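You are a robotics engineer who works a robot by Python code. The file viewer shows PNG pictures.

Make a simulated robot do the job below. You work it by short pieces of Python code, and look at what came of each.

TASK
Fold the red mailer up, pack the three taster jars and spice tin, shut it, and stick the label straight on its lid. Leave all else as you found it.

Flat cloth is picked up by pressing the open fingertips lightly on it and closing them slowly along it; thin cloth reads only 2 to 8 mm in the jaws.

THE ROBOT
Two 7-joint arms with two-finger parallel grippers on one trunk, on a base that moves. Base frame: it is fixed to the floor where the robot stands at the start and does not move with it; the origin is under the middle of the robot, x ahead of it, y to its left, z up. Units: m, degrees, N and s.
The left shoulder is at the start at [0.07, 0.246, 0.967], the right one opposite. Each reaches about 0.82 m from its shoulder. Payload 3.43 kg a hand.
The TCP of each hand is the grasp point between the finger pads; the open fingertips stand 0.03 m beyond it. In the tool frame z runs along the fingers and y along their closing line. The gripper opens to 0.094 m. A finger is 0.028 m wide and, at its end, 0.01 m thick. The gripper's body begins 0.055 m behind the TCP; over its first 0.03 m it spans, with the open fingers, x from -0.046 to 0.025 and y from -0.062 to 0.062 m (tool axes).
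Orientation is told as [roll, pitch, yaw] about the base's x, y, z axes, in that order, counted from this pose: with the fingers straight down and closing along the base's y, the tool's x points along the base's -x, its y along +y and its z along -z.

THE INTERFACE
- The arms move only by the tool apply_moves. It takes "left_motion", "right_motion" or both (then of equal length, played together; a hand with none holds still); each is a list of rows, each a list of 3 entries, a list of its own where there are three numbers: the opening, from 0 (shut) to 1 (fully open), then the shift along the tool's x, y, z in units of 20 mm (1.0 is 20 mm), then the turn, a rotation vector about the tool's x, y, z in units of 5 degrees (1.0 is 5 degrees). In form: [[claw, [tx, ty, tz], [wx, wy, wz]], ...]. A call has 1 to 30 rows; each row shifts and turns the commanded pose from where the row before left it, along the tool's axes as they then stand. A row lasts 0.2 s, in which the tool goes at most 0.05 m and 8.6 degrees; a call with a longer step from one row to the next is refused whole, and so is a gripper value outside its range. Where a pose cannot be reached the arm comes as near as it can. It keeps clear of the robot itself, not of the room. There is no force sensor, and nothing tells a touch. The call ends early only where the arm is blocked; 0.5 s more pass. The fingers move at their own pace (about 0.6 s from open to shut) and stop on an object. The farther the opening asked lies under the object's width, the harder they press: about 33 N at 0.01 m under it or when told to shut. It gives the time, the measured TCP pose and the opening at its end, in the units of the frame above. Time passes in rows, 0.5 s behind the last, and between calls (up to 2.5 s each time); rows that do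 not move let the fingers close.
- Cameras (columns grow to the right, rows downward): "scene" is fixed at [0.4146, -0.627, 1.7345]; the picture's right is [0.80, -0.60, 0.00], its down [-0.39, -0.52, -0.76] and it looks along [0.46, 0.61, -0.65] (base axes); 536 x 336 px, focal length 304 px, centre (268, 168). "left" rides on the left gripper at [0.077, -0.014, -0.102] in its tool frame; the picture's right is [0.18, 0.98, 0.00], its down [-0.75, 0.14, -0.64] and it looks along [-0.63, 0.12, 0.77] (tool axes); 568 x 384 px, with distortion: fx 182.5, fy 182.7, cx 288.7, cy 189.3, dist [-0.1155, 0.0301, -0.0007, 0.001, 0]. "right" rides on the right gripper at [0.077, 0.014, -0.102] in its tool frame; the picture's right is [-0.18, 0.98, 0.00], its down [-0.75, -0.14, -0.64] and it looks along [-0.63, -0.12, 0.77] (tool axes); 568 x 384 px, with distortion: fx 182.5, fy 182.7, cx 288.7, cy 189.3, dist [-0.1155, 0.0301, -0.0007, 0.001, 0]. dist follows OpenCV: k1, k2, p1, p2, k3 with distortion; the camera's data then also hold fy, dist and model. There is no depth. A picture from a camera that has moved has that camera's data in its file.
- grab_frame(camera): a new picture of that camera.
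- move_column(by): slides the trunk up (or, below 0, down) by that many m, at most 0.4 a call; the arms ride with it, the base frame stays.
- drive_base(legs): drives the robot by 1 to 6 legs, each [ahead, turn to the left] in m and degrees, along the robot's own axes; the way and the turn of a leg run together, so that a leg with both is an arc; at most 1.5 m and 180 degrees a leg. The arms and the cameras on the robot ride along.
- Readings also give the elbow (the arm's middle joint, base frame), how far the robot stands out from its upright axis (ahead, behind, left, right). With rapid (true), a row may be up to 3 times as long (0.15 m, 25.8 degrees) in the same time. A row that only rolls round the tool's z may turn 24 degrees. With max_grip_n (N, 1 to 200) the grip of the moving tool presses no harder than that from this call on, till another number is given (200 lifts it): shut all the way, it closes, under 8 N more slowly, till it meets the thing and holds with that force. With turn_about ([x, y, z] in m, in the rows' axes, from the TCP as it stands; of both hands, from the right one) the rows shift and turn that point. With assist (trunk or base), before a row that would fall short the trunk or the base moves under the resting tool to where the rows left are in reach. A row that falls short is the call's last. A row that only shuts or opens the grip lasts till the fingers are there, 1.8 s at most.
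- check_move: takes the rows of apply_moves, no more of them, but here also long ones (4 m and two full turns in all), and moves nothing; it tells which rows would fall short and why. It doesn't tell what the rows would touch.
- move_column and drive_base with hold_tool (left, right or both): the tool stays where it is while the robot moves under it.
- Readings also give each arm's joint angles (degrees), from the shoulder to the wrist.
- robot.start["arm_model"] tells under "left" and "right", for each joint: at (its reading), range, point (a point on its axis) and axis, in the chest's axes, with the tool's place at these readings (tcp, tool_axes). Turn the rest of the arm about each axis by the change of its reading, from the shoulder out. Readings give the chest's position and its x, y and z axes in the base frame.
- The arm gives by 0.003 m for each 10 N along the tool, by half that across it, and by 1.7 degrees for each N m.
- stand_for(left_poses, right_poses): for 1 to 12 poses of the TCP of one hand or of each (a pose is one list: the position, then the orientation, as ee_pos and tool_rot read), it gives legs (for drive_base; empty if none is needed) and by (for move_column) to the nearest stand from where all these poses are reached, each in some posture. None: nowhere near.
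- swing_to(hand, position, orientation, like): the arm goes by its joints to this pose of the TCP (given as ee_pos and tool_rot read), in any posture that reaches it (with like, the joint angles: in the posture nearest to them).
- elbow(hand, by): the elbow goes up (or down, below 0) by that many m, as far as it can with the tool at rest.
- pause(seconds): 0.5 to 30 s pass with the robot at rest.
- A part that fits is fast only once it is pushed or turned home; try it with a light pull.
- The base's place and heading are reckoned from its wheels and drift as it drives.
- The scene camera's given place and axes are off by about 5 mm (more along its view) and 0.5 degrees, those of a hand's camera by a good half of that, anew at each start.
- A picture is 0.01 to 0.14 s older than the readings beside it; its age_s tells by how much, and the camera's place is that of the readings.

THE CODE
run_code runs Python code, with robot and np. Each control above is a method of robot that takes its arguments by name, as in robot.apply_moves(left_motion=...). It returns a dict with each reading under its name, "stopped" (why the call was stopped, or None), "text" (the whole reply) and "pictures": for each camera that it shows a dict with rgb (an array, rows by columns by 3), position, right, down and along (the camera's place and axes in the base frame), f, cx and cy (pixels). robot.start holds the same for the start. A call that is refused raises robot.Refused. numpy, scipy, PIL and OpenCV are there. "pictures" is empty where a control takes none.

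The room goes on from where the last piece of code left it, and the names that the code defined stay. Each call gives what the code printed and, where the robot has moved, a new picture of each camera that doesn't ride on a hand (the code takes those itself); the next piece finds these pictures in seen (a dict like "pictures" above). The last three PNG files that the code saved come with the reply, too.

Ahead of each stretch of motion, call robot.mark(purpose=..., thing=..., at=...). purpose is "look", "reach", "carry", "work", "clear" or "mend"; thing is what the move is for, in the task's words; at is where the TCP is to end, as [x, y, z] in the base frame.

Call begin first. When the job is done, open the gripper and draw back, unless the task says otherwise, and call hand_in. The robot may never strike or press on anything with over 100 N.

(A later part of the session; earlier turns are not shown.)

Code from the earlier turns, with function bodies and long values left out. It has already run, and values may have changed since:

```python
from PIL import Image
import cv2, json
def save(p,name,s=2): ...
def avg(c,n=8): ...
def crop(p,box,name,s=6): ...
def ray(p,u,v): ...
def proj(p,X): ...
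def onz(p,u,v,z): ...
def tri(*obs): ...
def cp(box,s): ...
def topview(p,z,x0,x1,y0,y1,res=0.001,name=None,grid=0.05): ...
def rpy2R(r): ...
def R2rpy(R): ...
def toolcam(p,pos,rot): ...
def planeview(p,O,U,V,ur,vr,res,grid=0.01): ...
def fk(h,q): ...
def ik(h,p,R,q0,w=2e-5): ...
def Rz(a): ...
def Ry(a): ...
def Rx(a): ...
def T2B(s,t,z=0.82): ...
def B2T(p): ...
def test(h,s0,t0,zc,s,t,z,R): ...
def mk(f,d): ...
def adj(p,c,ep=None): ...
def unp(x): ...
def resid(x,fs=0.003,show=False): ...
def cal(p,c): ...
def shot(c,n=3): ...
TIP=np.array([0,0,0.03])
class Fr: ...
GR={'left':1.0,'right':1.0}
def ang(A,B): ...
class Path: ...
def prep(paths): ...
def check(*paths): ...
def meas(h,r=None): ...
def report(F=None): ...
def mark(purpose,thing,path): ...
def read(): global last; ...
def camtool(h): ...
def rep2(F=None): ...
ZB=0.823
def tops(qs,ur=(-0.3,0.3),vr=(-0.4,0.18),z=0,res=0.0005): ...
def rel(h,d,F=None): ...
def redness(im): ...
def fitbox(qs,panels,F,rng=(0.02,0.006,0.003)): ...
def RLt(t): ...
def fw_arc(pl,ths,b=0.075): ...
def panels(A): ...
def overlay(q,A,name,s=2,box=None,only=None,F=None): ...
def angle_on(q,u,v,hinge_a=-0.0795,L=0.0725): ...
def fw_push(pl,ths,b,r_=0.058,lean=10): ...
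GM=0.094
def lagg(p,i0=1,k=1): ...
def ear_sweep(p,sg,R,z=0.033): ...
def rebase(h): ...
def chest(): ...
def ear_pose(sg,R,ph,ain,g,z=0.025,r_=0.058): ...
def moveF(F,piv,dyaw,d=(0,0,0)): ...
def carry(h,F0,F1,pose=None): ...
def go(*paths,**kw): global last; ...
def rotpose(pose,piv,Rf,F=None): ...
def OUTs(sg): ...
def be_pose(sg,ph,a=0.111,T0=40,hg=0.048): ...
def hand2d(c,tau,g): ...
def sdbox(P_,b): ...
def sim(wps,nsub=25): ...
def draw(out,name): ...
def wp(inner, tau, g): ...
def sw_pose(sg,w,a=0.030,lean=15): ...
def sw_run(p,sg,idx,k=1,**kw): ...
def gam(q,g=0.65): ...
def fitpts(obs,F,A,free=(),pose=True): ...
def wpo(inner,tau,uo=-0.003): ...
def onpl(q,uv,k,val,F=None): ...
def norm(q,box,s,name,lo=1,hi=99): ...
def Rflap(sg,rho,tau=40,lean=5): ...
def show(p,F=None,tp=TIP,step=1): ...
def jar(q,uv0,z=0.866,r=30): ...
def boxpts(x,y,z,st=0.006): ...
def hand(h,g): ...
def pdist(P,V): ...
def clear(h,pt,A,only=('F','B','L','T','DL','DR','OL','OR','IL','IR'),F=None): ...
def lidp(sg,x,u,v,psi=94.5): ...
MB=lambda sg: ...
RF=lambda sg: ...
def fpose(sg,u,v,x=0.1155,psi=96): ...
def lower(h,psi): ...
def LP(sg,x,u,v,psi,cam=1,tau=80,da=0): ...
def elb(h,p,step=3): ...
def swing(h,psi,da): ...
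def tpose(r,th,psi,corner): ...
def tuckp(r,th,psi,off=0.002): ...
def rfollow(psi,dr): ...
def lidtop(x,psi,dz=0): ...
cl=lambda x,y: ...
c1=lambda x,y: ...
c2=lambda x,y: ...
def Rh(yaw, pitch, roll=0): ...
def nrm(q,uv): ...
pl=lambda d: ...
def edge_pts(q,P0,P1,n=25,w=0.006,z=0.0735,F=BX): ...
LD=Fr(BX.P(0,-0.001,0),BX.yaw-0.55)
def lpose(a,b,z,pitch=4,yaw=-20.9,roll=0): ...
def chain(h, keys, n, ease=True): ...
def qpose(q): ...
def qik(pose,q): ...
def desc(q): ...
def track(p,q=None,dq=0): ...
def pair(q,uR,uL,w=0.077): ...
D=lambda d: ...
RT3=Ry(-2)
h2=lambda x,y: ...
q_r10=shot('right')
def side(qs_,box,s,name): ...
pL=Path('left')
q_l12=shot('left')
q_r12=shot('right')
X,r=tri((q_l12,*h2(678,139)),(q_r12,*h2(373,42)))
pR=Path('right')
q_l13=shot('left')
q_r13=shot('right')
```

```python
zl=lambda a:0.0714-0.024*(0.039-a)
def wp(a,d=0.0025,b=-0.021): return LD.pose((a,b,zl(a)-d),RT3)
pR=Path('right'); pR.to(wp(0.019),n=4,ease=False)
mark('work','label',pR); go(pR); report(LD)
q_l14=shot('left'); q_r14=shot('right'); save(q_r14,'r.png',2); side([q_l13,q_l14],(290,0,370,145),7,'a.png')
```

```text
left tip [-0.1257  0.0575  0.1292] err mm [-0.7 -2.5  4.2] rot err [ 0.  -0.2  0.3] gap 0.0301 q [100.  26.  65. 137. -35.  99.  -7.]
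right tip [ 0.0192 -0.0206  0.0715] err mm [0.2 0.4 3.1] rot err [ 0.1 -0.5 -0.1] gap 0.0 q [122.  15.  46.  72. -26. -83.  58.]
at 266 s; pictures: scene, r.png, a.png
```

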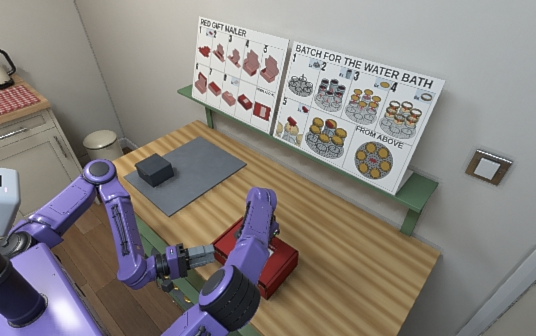

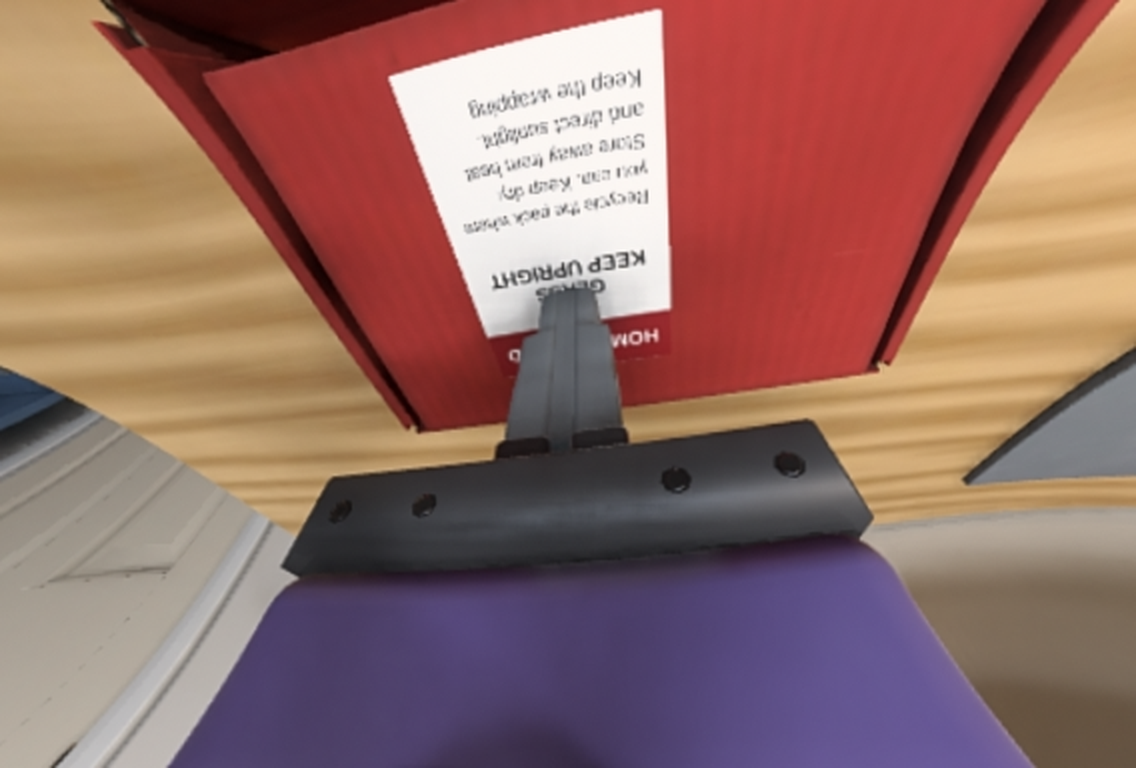

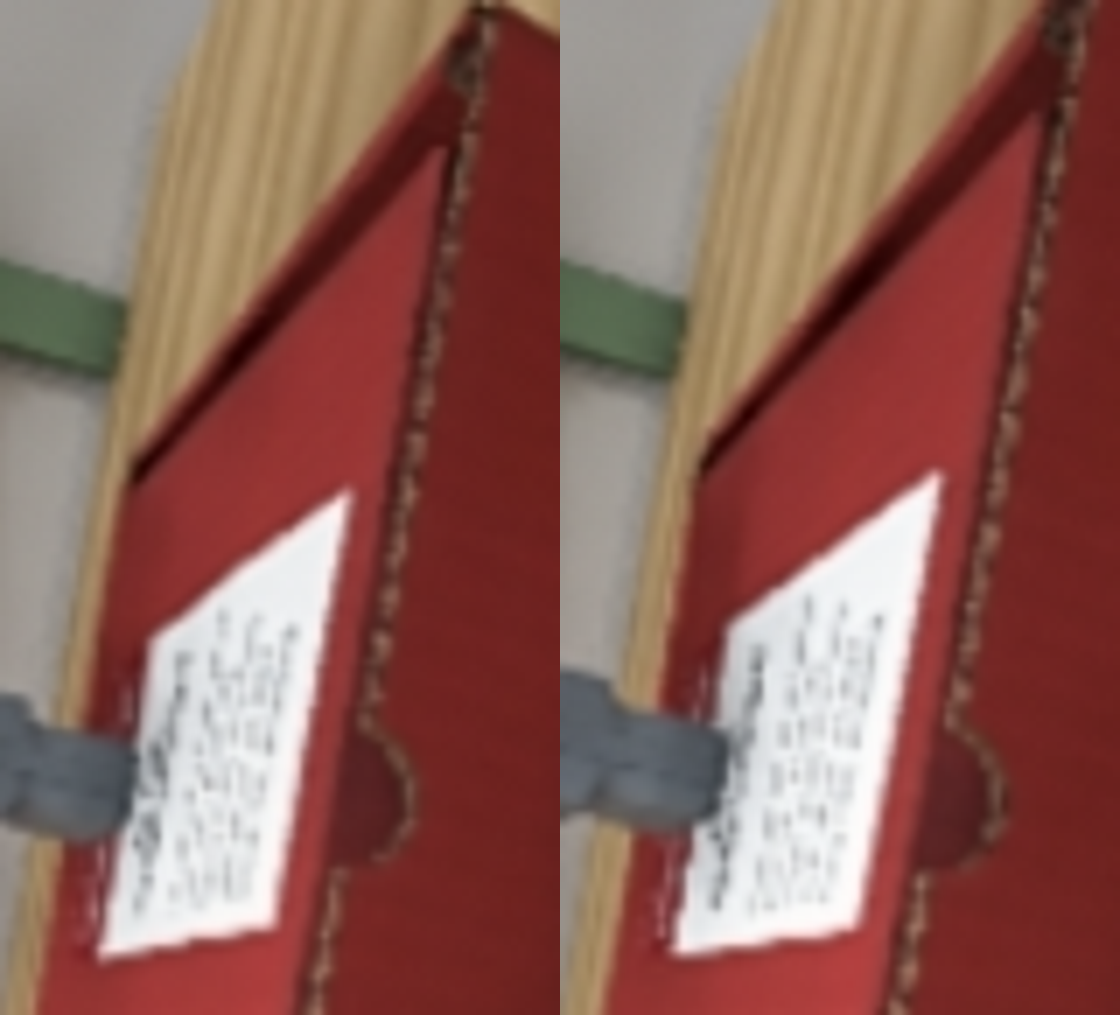

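```python
def plane_pts(q,items):
    o={}
    for nm,uv,z in items: o[nm]=LD.inv(onz(q,*uv,ZB+z))[:2]
    return o
for q,it in [(q_r13,[('lidFR',h2(173,36),.068),('nR',h2(374,42),.069),('hR',h2(483,322),.0715),('hL',h2(672,288),.0715),('bR',h2(414,423),.0735),('bL',h2(890,354),.0735)]),(q_r14,[('lidFR',h2(204,74),.068),('nR',h2(389,77),.069),('nL',h2(661,9),.069),('hR',h2(487,338),.0715),('hL',h2(670,308),.0715),('bR',h2(417,432),.0735),('bL',h2(881,371),.0735)])]:
    print({k:(v*1000).round(1).tolist() for k,v in plane_pts(q,it).items()})
```

```text
{'lidFR': [-71.9, -110.0], 'nR': [-60.9, -57.0], 'hR': [31.0, -58.1], 'hL': [30.6, 18.8], 'bR': [81.8, -116.7], 'bL': [81.9, 121.2]}
{'lidFR': [-83.5, -108.4], 'nR': [-71.6, -56.0], 'nL': [-70.3, 20.3], 'hR': [20.0, -58.5], 'hL': [20.3, 18.2], 'bR': [70.1, -118.1], 'bL': [73.0, 120.7]}
at 266 s; pictures: none, as the robot has not moved
```

```python
def pat(a,z,g,b=-0.0195):
    p=Path('right'); p0,R0,_=p.end; t0=LD.inv(p0+R0@TIP)
    up=max(t0[2],z)+0.011
    p.add(LD.pose((t0[0],t0[1],up-0.003),RT3),GR['right'])
    p.add(LD.pose((t0[0]*0.65+a*0.35,b,up+0.001),RT3),g)
    p.add(LD.pose((t0[0]*0.1+a*0.9,b,up),RT3),g)
    p.add(LD.pose((a,b,z+0.0065),RT3),g)
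    p.add(LD.pose((a,b,z),RT3),g).wait(1)
    mark('work','label',p); ok=go(p); m=meas('right'); t=LD.inv(m[0]+m[1]@TIP); print('pat',a,'cmd',round(z,4),'at',t.round(4),'err',round((t[2]-z)*1000,1),ok); return t
g=0.026/GM
t=pat(-0.006,0.0715-0.024*0.025-0.004,g)
t=pat(-0.031,t[2]-0.024*0.025-0.004,g)
t=pat(-0.055,t[2]-0.024*0.024-0.004,g)
q_l15=shot('left'); q_r15=shot('right'); save(q_r15,'r.png',2); side([q_l14,q_l15],(290,0,370,145),7,'a.png')
```

```text
pat -0.006 cmd 0.0669 at [-0.0049 -0.0203  0.0709] err 4.0 True
pat -0.031 cmd 0.0663 at [-0.0315 -0.0191  0.0705] err 4.2 True
pat -0.055 cmd 0.0659 at [-0.0552 -0.0192  0.0697] err 3.8 True
at 270 s; pictures: scene, r.png, a.png
```

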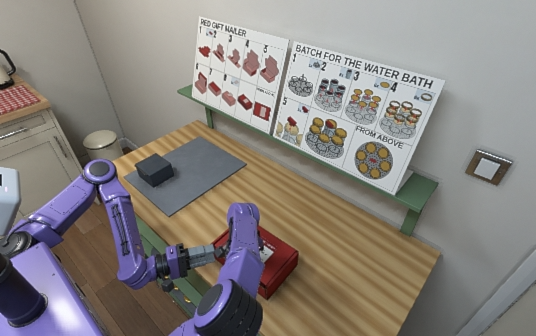

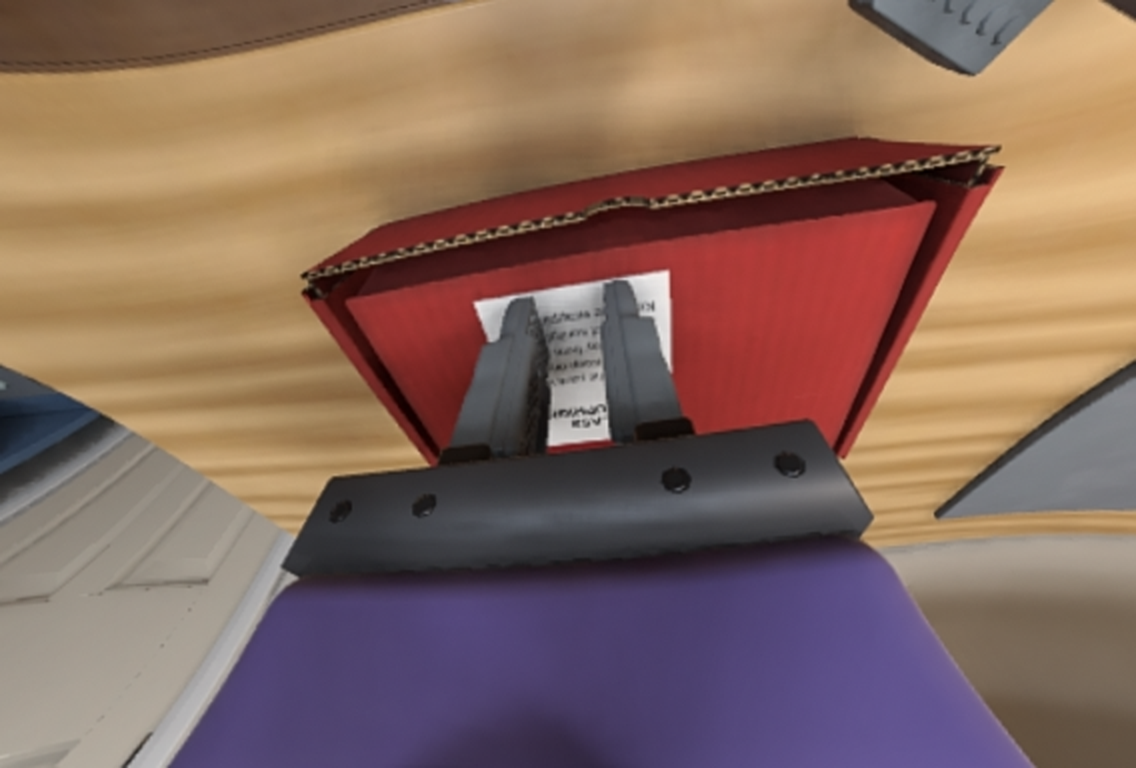

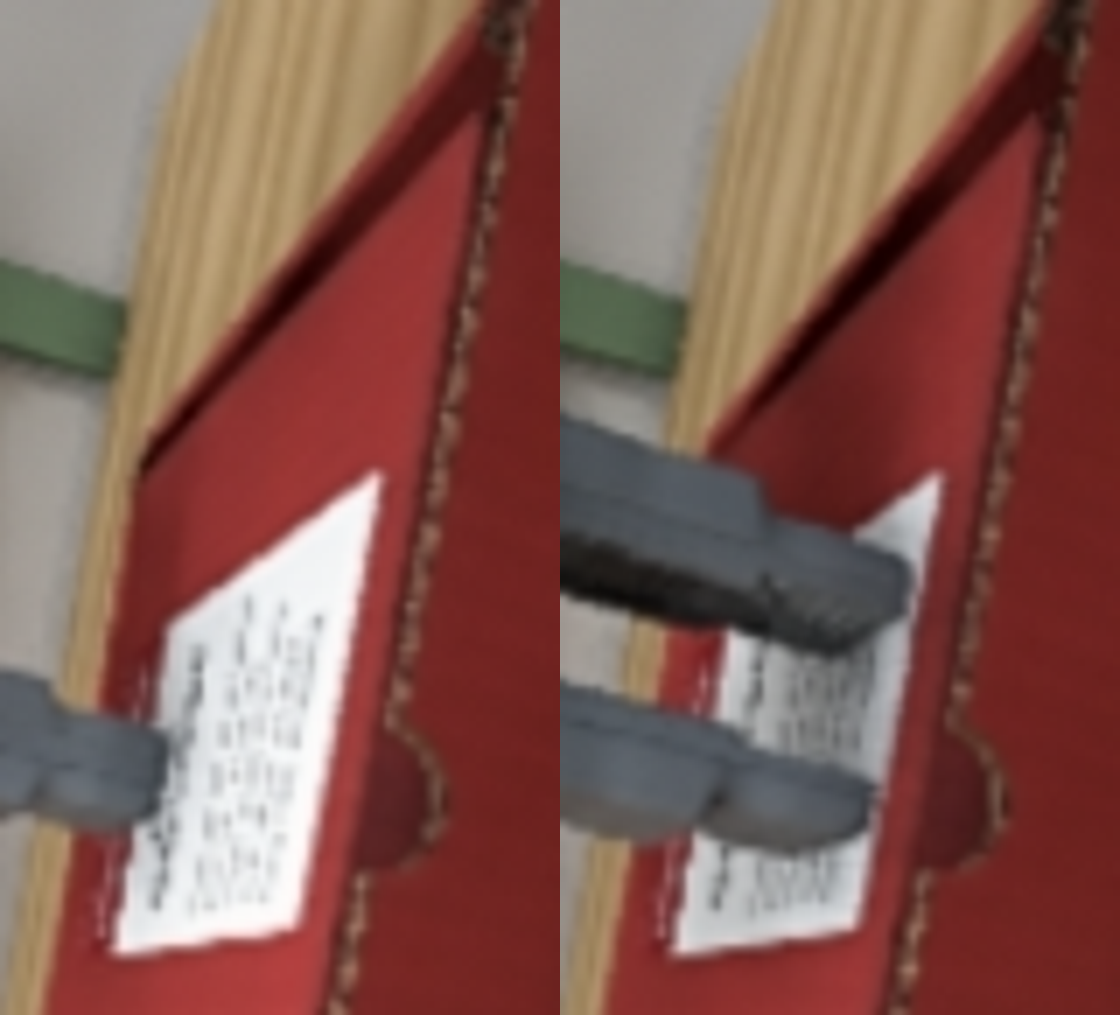

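```python
p=Path('right'); p0,R0,_=p.end; t0=LD.inv(p0+R0@TIP); RT4=Ry(-0.5); g=0.040/GM
p.add(LD.pose((t0[0],t0[1],0.077),RT3))
p.to(LD.pose((0.030,-0.0195,0.080),RT4),g=g,via=[LD.P((-0.045,-0.0195,0.095)),LD.P((0.025,-0.0195,0.098))],n=5,gf=(0,0.6))
p.add(LD.pose((0.030,-0.0195,0.074),RT4)); p.add(LD.pose((0.030,-0.0195,0.0678),RT4)).wait(1)
show(p,LD,TIP,1); check(p)
mark('work','label',p); go(p); report(LD)
q_l16=shot('left'); q_r16=shot('right'); save(q_r16,'r.png',2); side([q_l15,q_l16],(290,0,370,145),7,'a.png')
```

```text
0 [-0.055 -0.019  0.066] 0.026
1 [-0.055 -0.019  0.077] 0.026
2 [-0.043 -0.019  0.086] 0.03
3 [-0.024 -0.019  0.091] 0.035
4 [-0.001 -0.02   0.092] 0.04
5 [ 0.019 -0.02   0.089] 0.04
6 [ 0.03 -0.02  0.08] 0.04
7 [ 0.03  -0.02   0.074] 0.04
8 [ 0.03  -0.02   0.068] 0.04
9 [ 0.03  -0.02   0.068] 0.04
check 9 rows: every row is in reach
left tip [-0.1252  0.0577  0.1281] err mm [-0.2 -2.3  3.1] rot err [ 0.  -0.3  0.1] gap 0.0301 q [100.  26.  65. 137. -35.  99.  -7.]
right tip [ 0.0294 -0.0184  0.0712] err mm [-0.6  1.1  3.4] rot err [-0.  -0.4 -0.1] gap 0.04 q [120.  13.  47.  66. -22. -87.  57.]
at 272 s; pictures: scene, r.png, a.png
```

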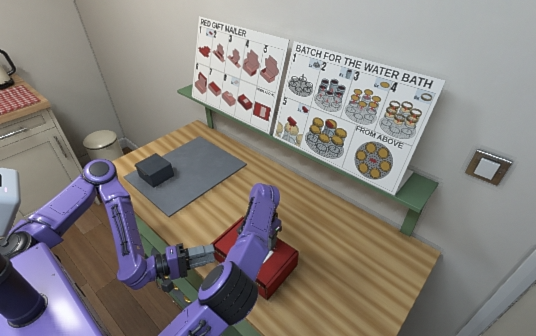

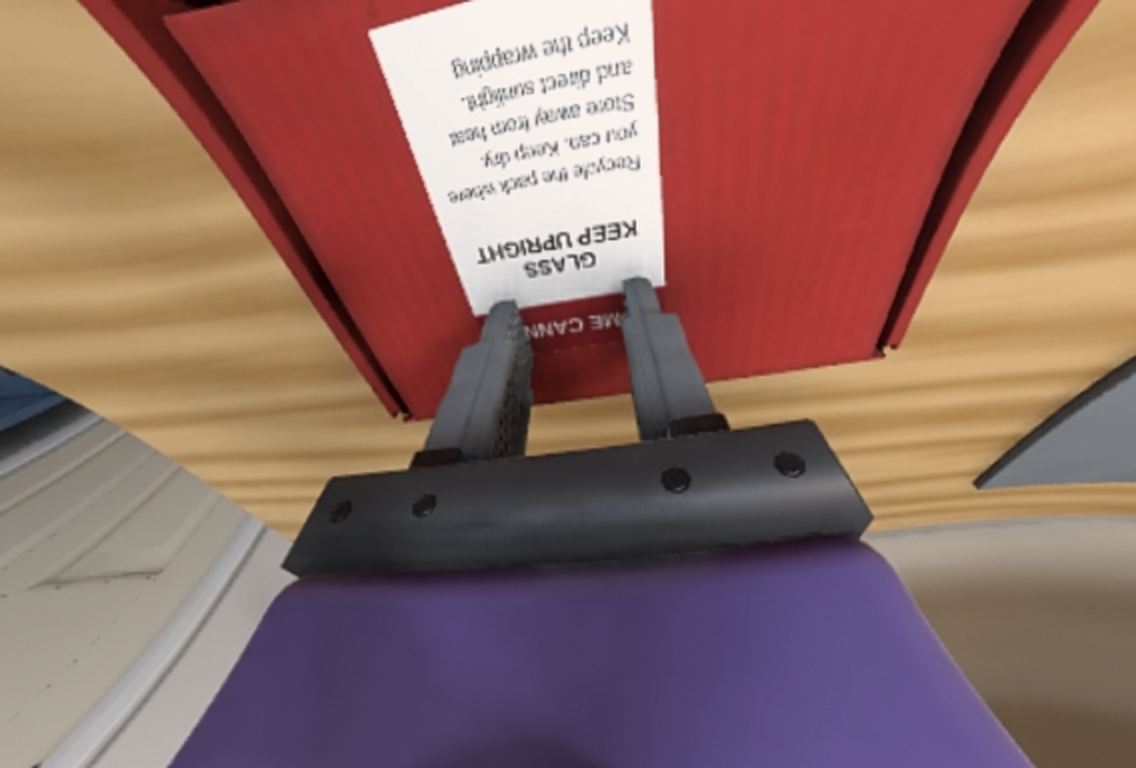

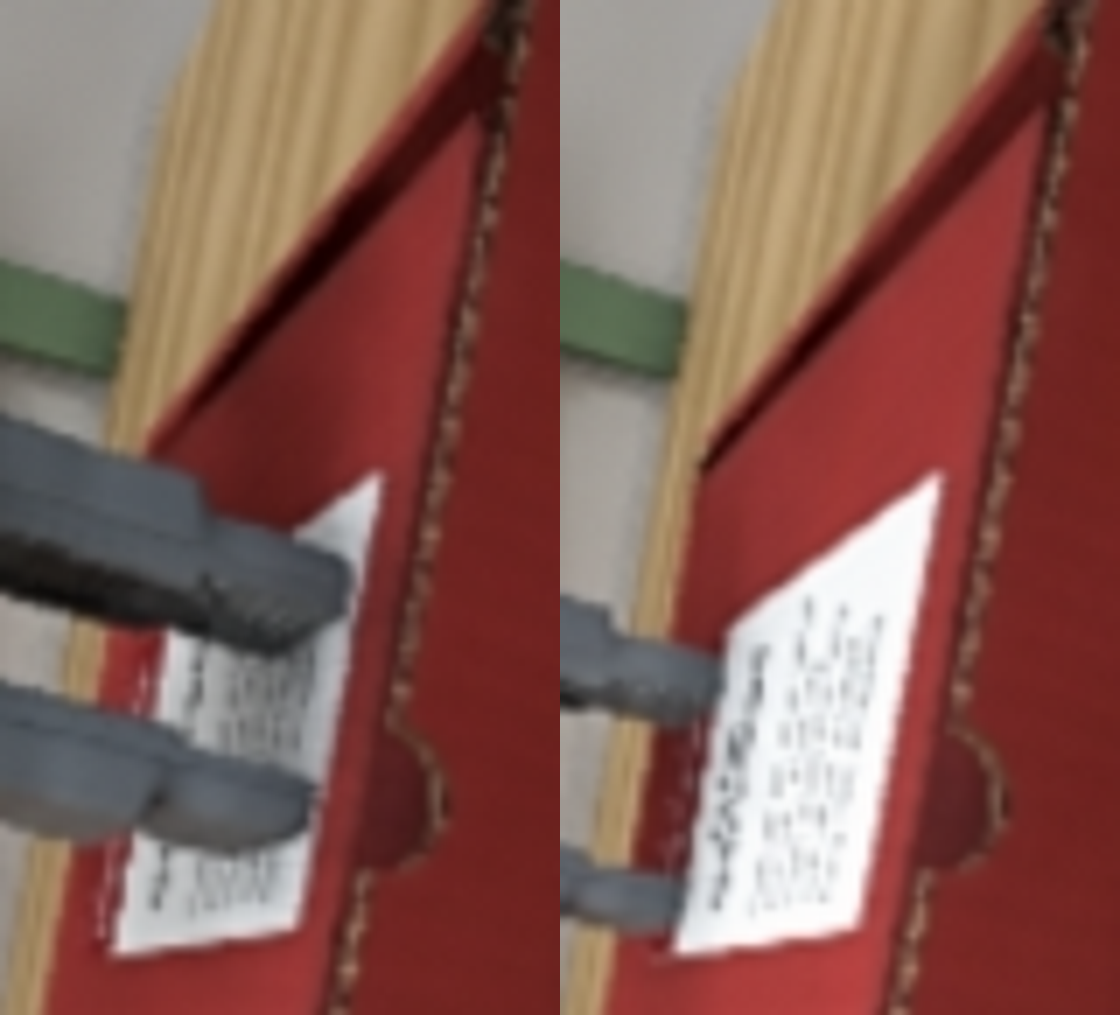

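```python
pR=Path('right'); pR.to(LD.pose((-0.005,-0.025,0.21),Ry(-3)),g=1.0,via=[LD.P((0.03,-0.0195,0.13))],n=7,gf=(0.3,1))
pL=Path('left'); pL.to(lpose(-0.11,0.11,0.225,pitch=12,yaw=-38),g=1.0,n=7,gf=(0.3,1))
elb('left',pL,4); check(pL,pR)
mark('clear','red mailer',pR); go(pL,pR); report(LD)
last=robot.pause(seconds=2)
q_l17=shot('left'); q_r17=shot('right'); q_s17=shot('scene'); save(q_r17,'r.png',2); save(q_l17,'l.png',2); save(q_s17,'s.png',2)
```

```text
0 [100.  26.  65. 137. -35.  99.  -6.] 0.0 elbow [-0.07  0.22  1.1 ]
  4 [106.  42.  72. 143. -18.  79.  -5.] 0.0 elbow [-0.11  0.29  1.12]
  7 [114.  51.  74. 144.  -1.  63.  -4.] 0.0035 elbow [-0.15  0.32  1.14]
check 7 rows: left hand would fall short: row 6 (row 6: joint 4 at its end (1 is at the shoulder); short by 0.009 m and 1.0 degrees; the last pose is in reach with the trunk moved by -0.05 m; with assist the robot looks for a place from which the rows are in reach)
left tip [-0.1116  0.0953  0.2019] err mm [ -1.6 -14.7 -23.1] rot err [ 0.4 -1.1  2. ] gap 0.0845 q [108.  45.  74. 144. -11.  74.  -6.]
right tip [-0.0004 -0.0233  0.1964] err mm [  4.6   1.7 -13.6] rot err [-0.2  0.3  0. ] gap 0.0856 q [ 133.   16.   49.   70.  -14. -100.   63.]
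at 276 s; pictures: scene, r.png, l.png, s.png
```

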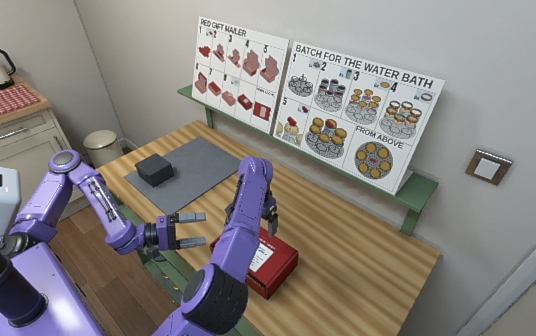

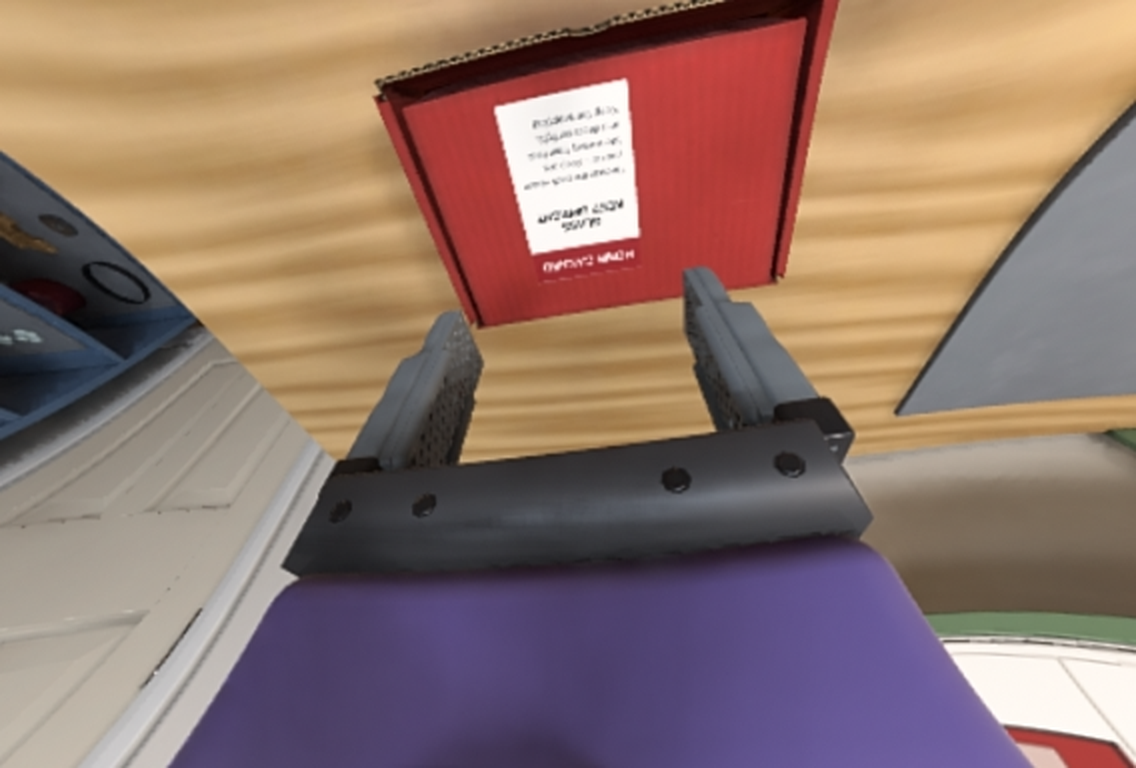

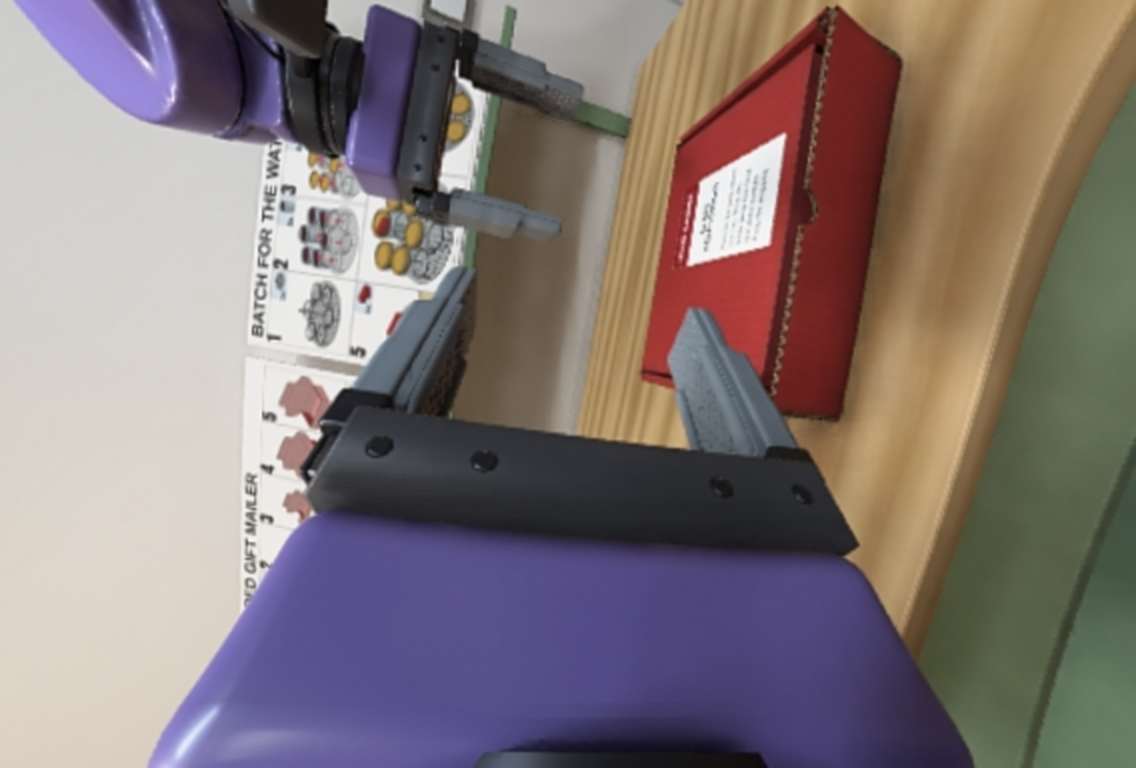

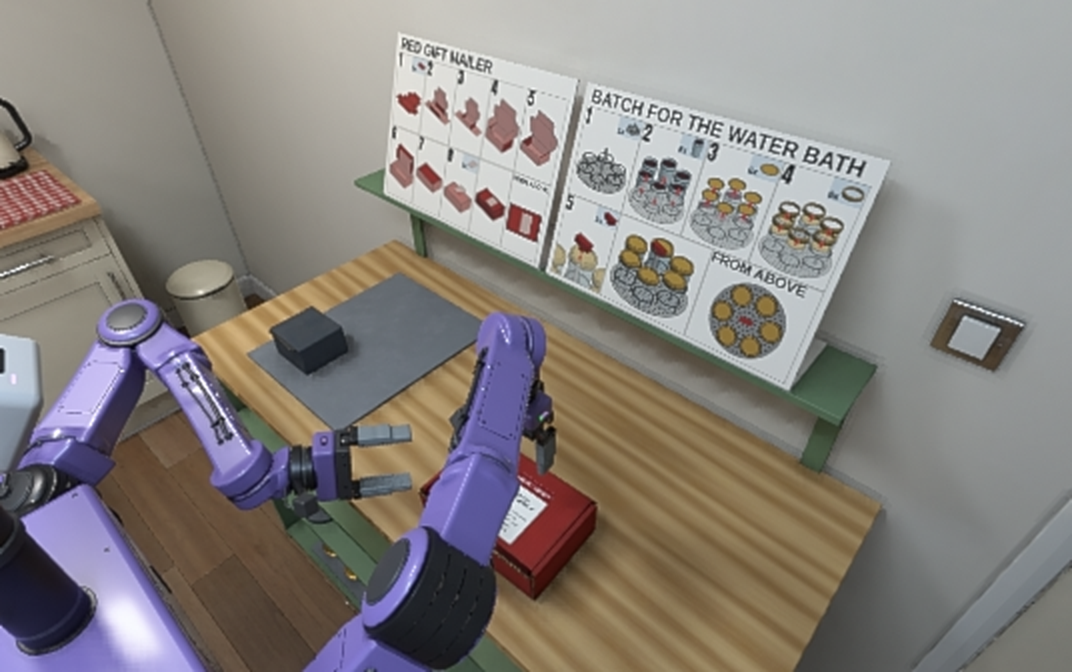

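```python
q=q_r17
for nm,a,b in [('label nR',h2(495,106),h2(787,131)),('label nL',h2(627,78),h2(770,246)),('hdr R',h2(532,256),h2(700,181)),('hdr L',h2(639,236),h2(686,266)),('lid FR',h2(400,108),h2(813,44)),('wall FR',h2(374,97),h2(822,11))]:
    X,r=tri((q_r17,*a),(q_l17,*b)); print(nm,(LD.inv(X)*1000).round(1),np.round(r,4))
# top view
aa,bb=np.meshgrid(np.linspace(0.10,-0.12,660),np.linspace(0.15,-0.15,900),indexing='ij')
X=LD.o+np.stack([aa,bb,np.full_like(aa,0.0715)],-1).reshape(-1,3)@LD.R.T; uv=proj(q,X).reshape(660,900,2).astype(np.float32)
top=cv2.remap(q['rgb'],uv[...,0],uv[...,1],cv2.INTER_CUBIC); Image.fromarray(top).save('a.png')
w=(top.min(2)>150).astype(np.uint8); w[:, :250]=0; w[:,750:]=0; w[:120]=0; w[560:]=0
cnt=max(cv2.findContours(w,cv2.RETR_EXTERNAL,cv2.CHAIN_APPROX_NONE)[0],key=cv2.contourArea); print('label rect',cv2.minAreaRect(cnt))
for nm,P0,P1,ax in [('left',(-0.07,0.125),(0.06,0.123),0),('right',(-0.08,-0.122),(0.05,-0.124),0),('back',(0.071,-0.09),(0.072,0.04),1)]:
    e=edge_pts(q,P0,P1,w=0.006,F=LD); k=np.polyfit(e[:,ax],e[:,1-ax],1); print(nm,len(e),'yaw',round(np.degrees(k[0])*(1 if ax==0 else -1),2),'off',round(k[1]*1000,1))
s0=robot.start['pictures']['scene']['rgb']; Image.fromarray(np.vstack([s0,q_s17['rgb']])).resize((804,1008),Image.BICUBIC).save('b.png')
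```

```text
label nR [-72.8 -56.7  68.8] [0.0003 0.0003]
label nL [-70.7  19.8  67.9] [0.0004 0.0004]
hdr R [ 20.1 -59.3  71.4] [0.0002 0.0002]
hdr L [20.2 17.5 72.7] [0.0009 0.0009]
lid FR [ -83.9 -110.3   67.7] [0.0012 0.0012]
wall FR [ -92.4 -120.    73.9] [0.0009 0.0009]
label rect ((509.86688232421875, 377.0920715332031), (231.5772247314453, 275.11248779296875), 1.3639274835586548)
left 25 yaw -1.11 off 124.2
right 25 yaw -1.06 off -123.0
back 25 yaw -1.02 off 72.1
at 276 s; pictures: a.png, b.png
```

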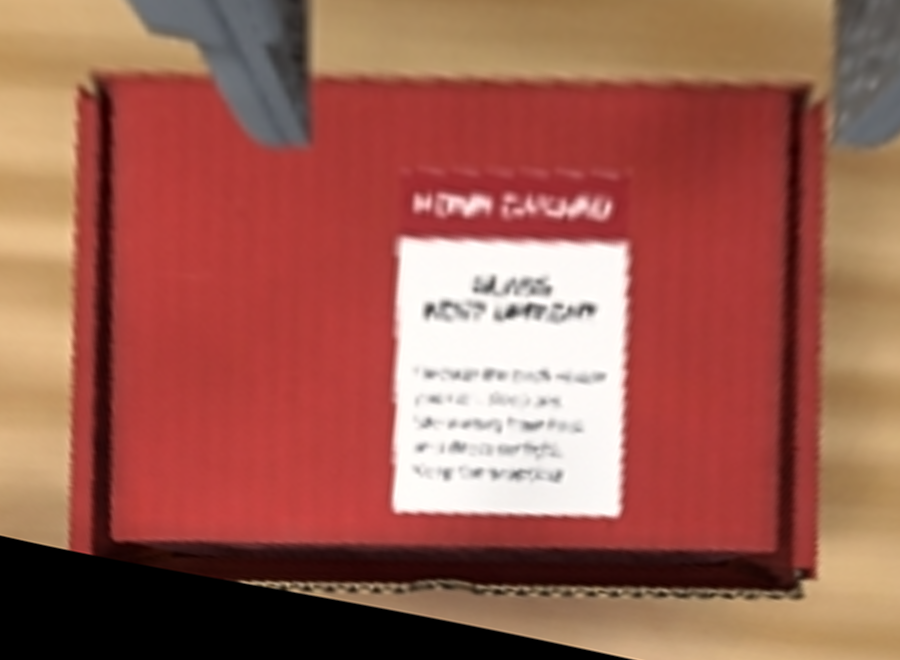

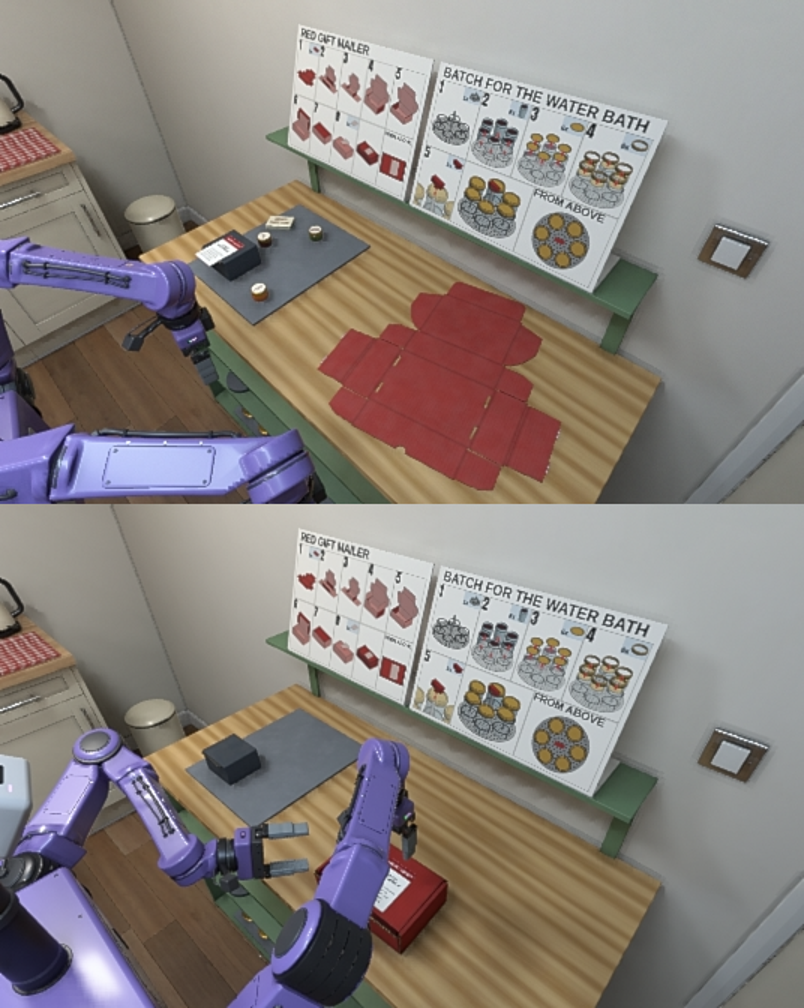

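Request:
hand_in()

```text
Handed in.
```

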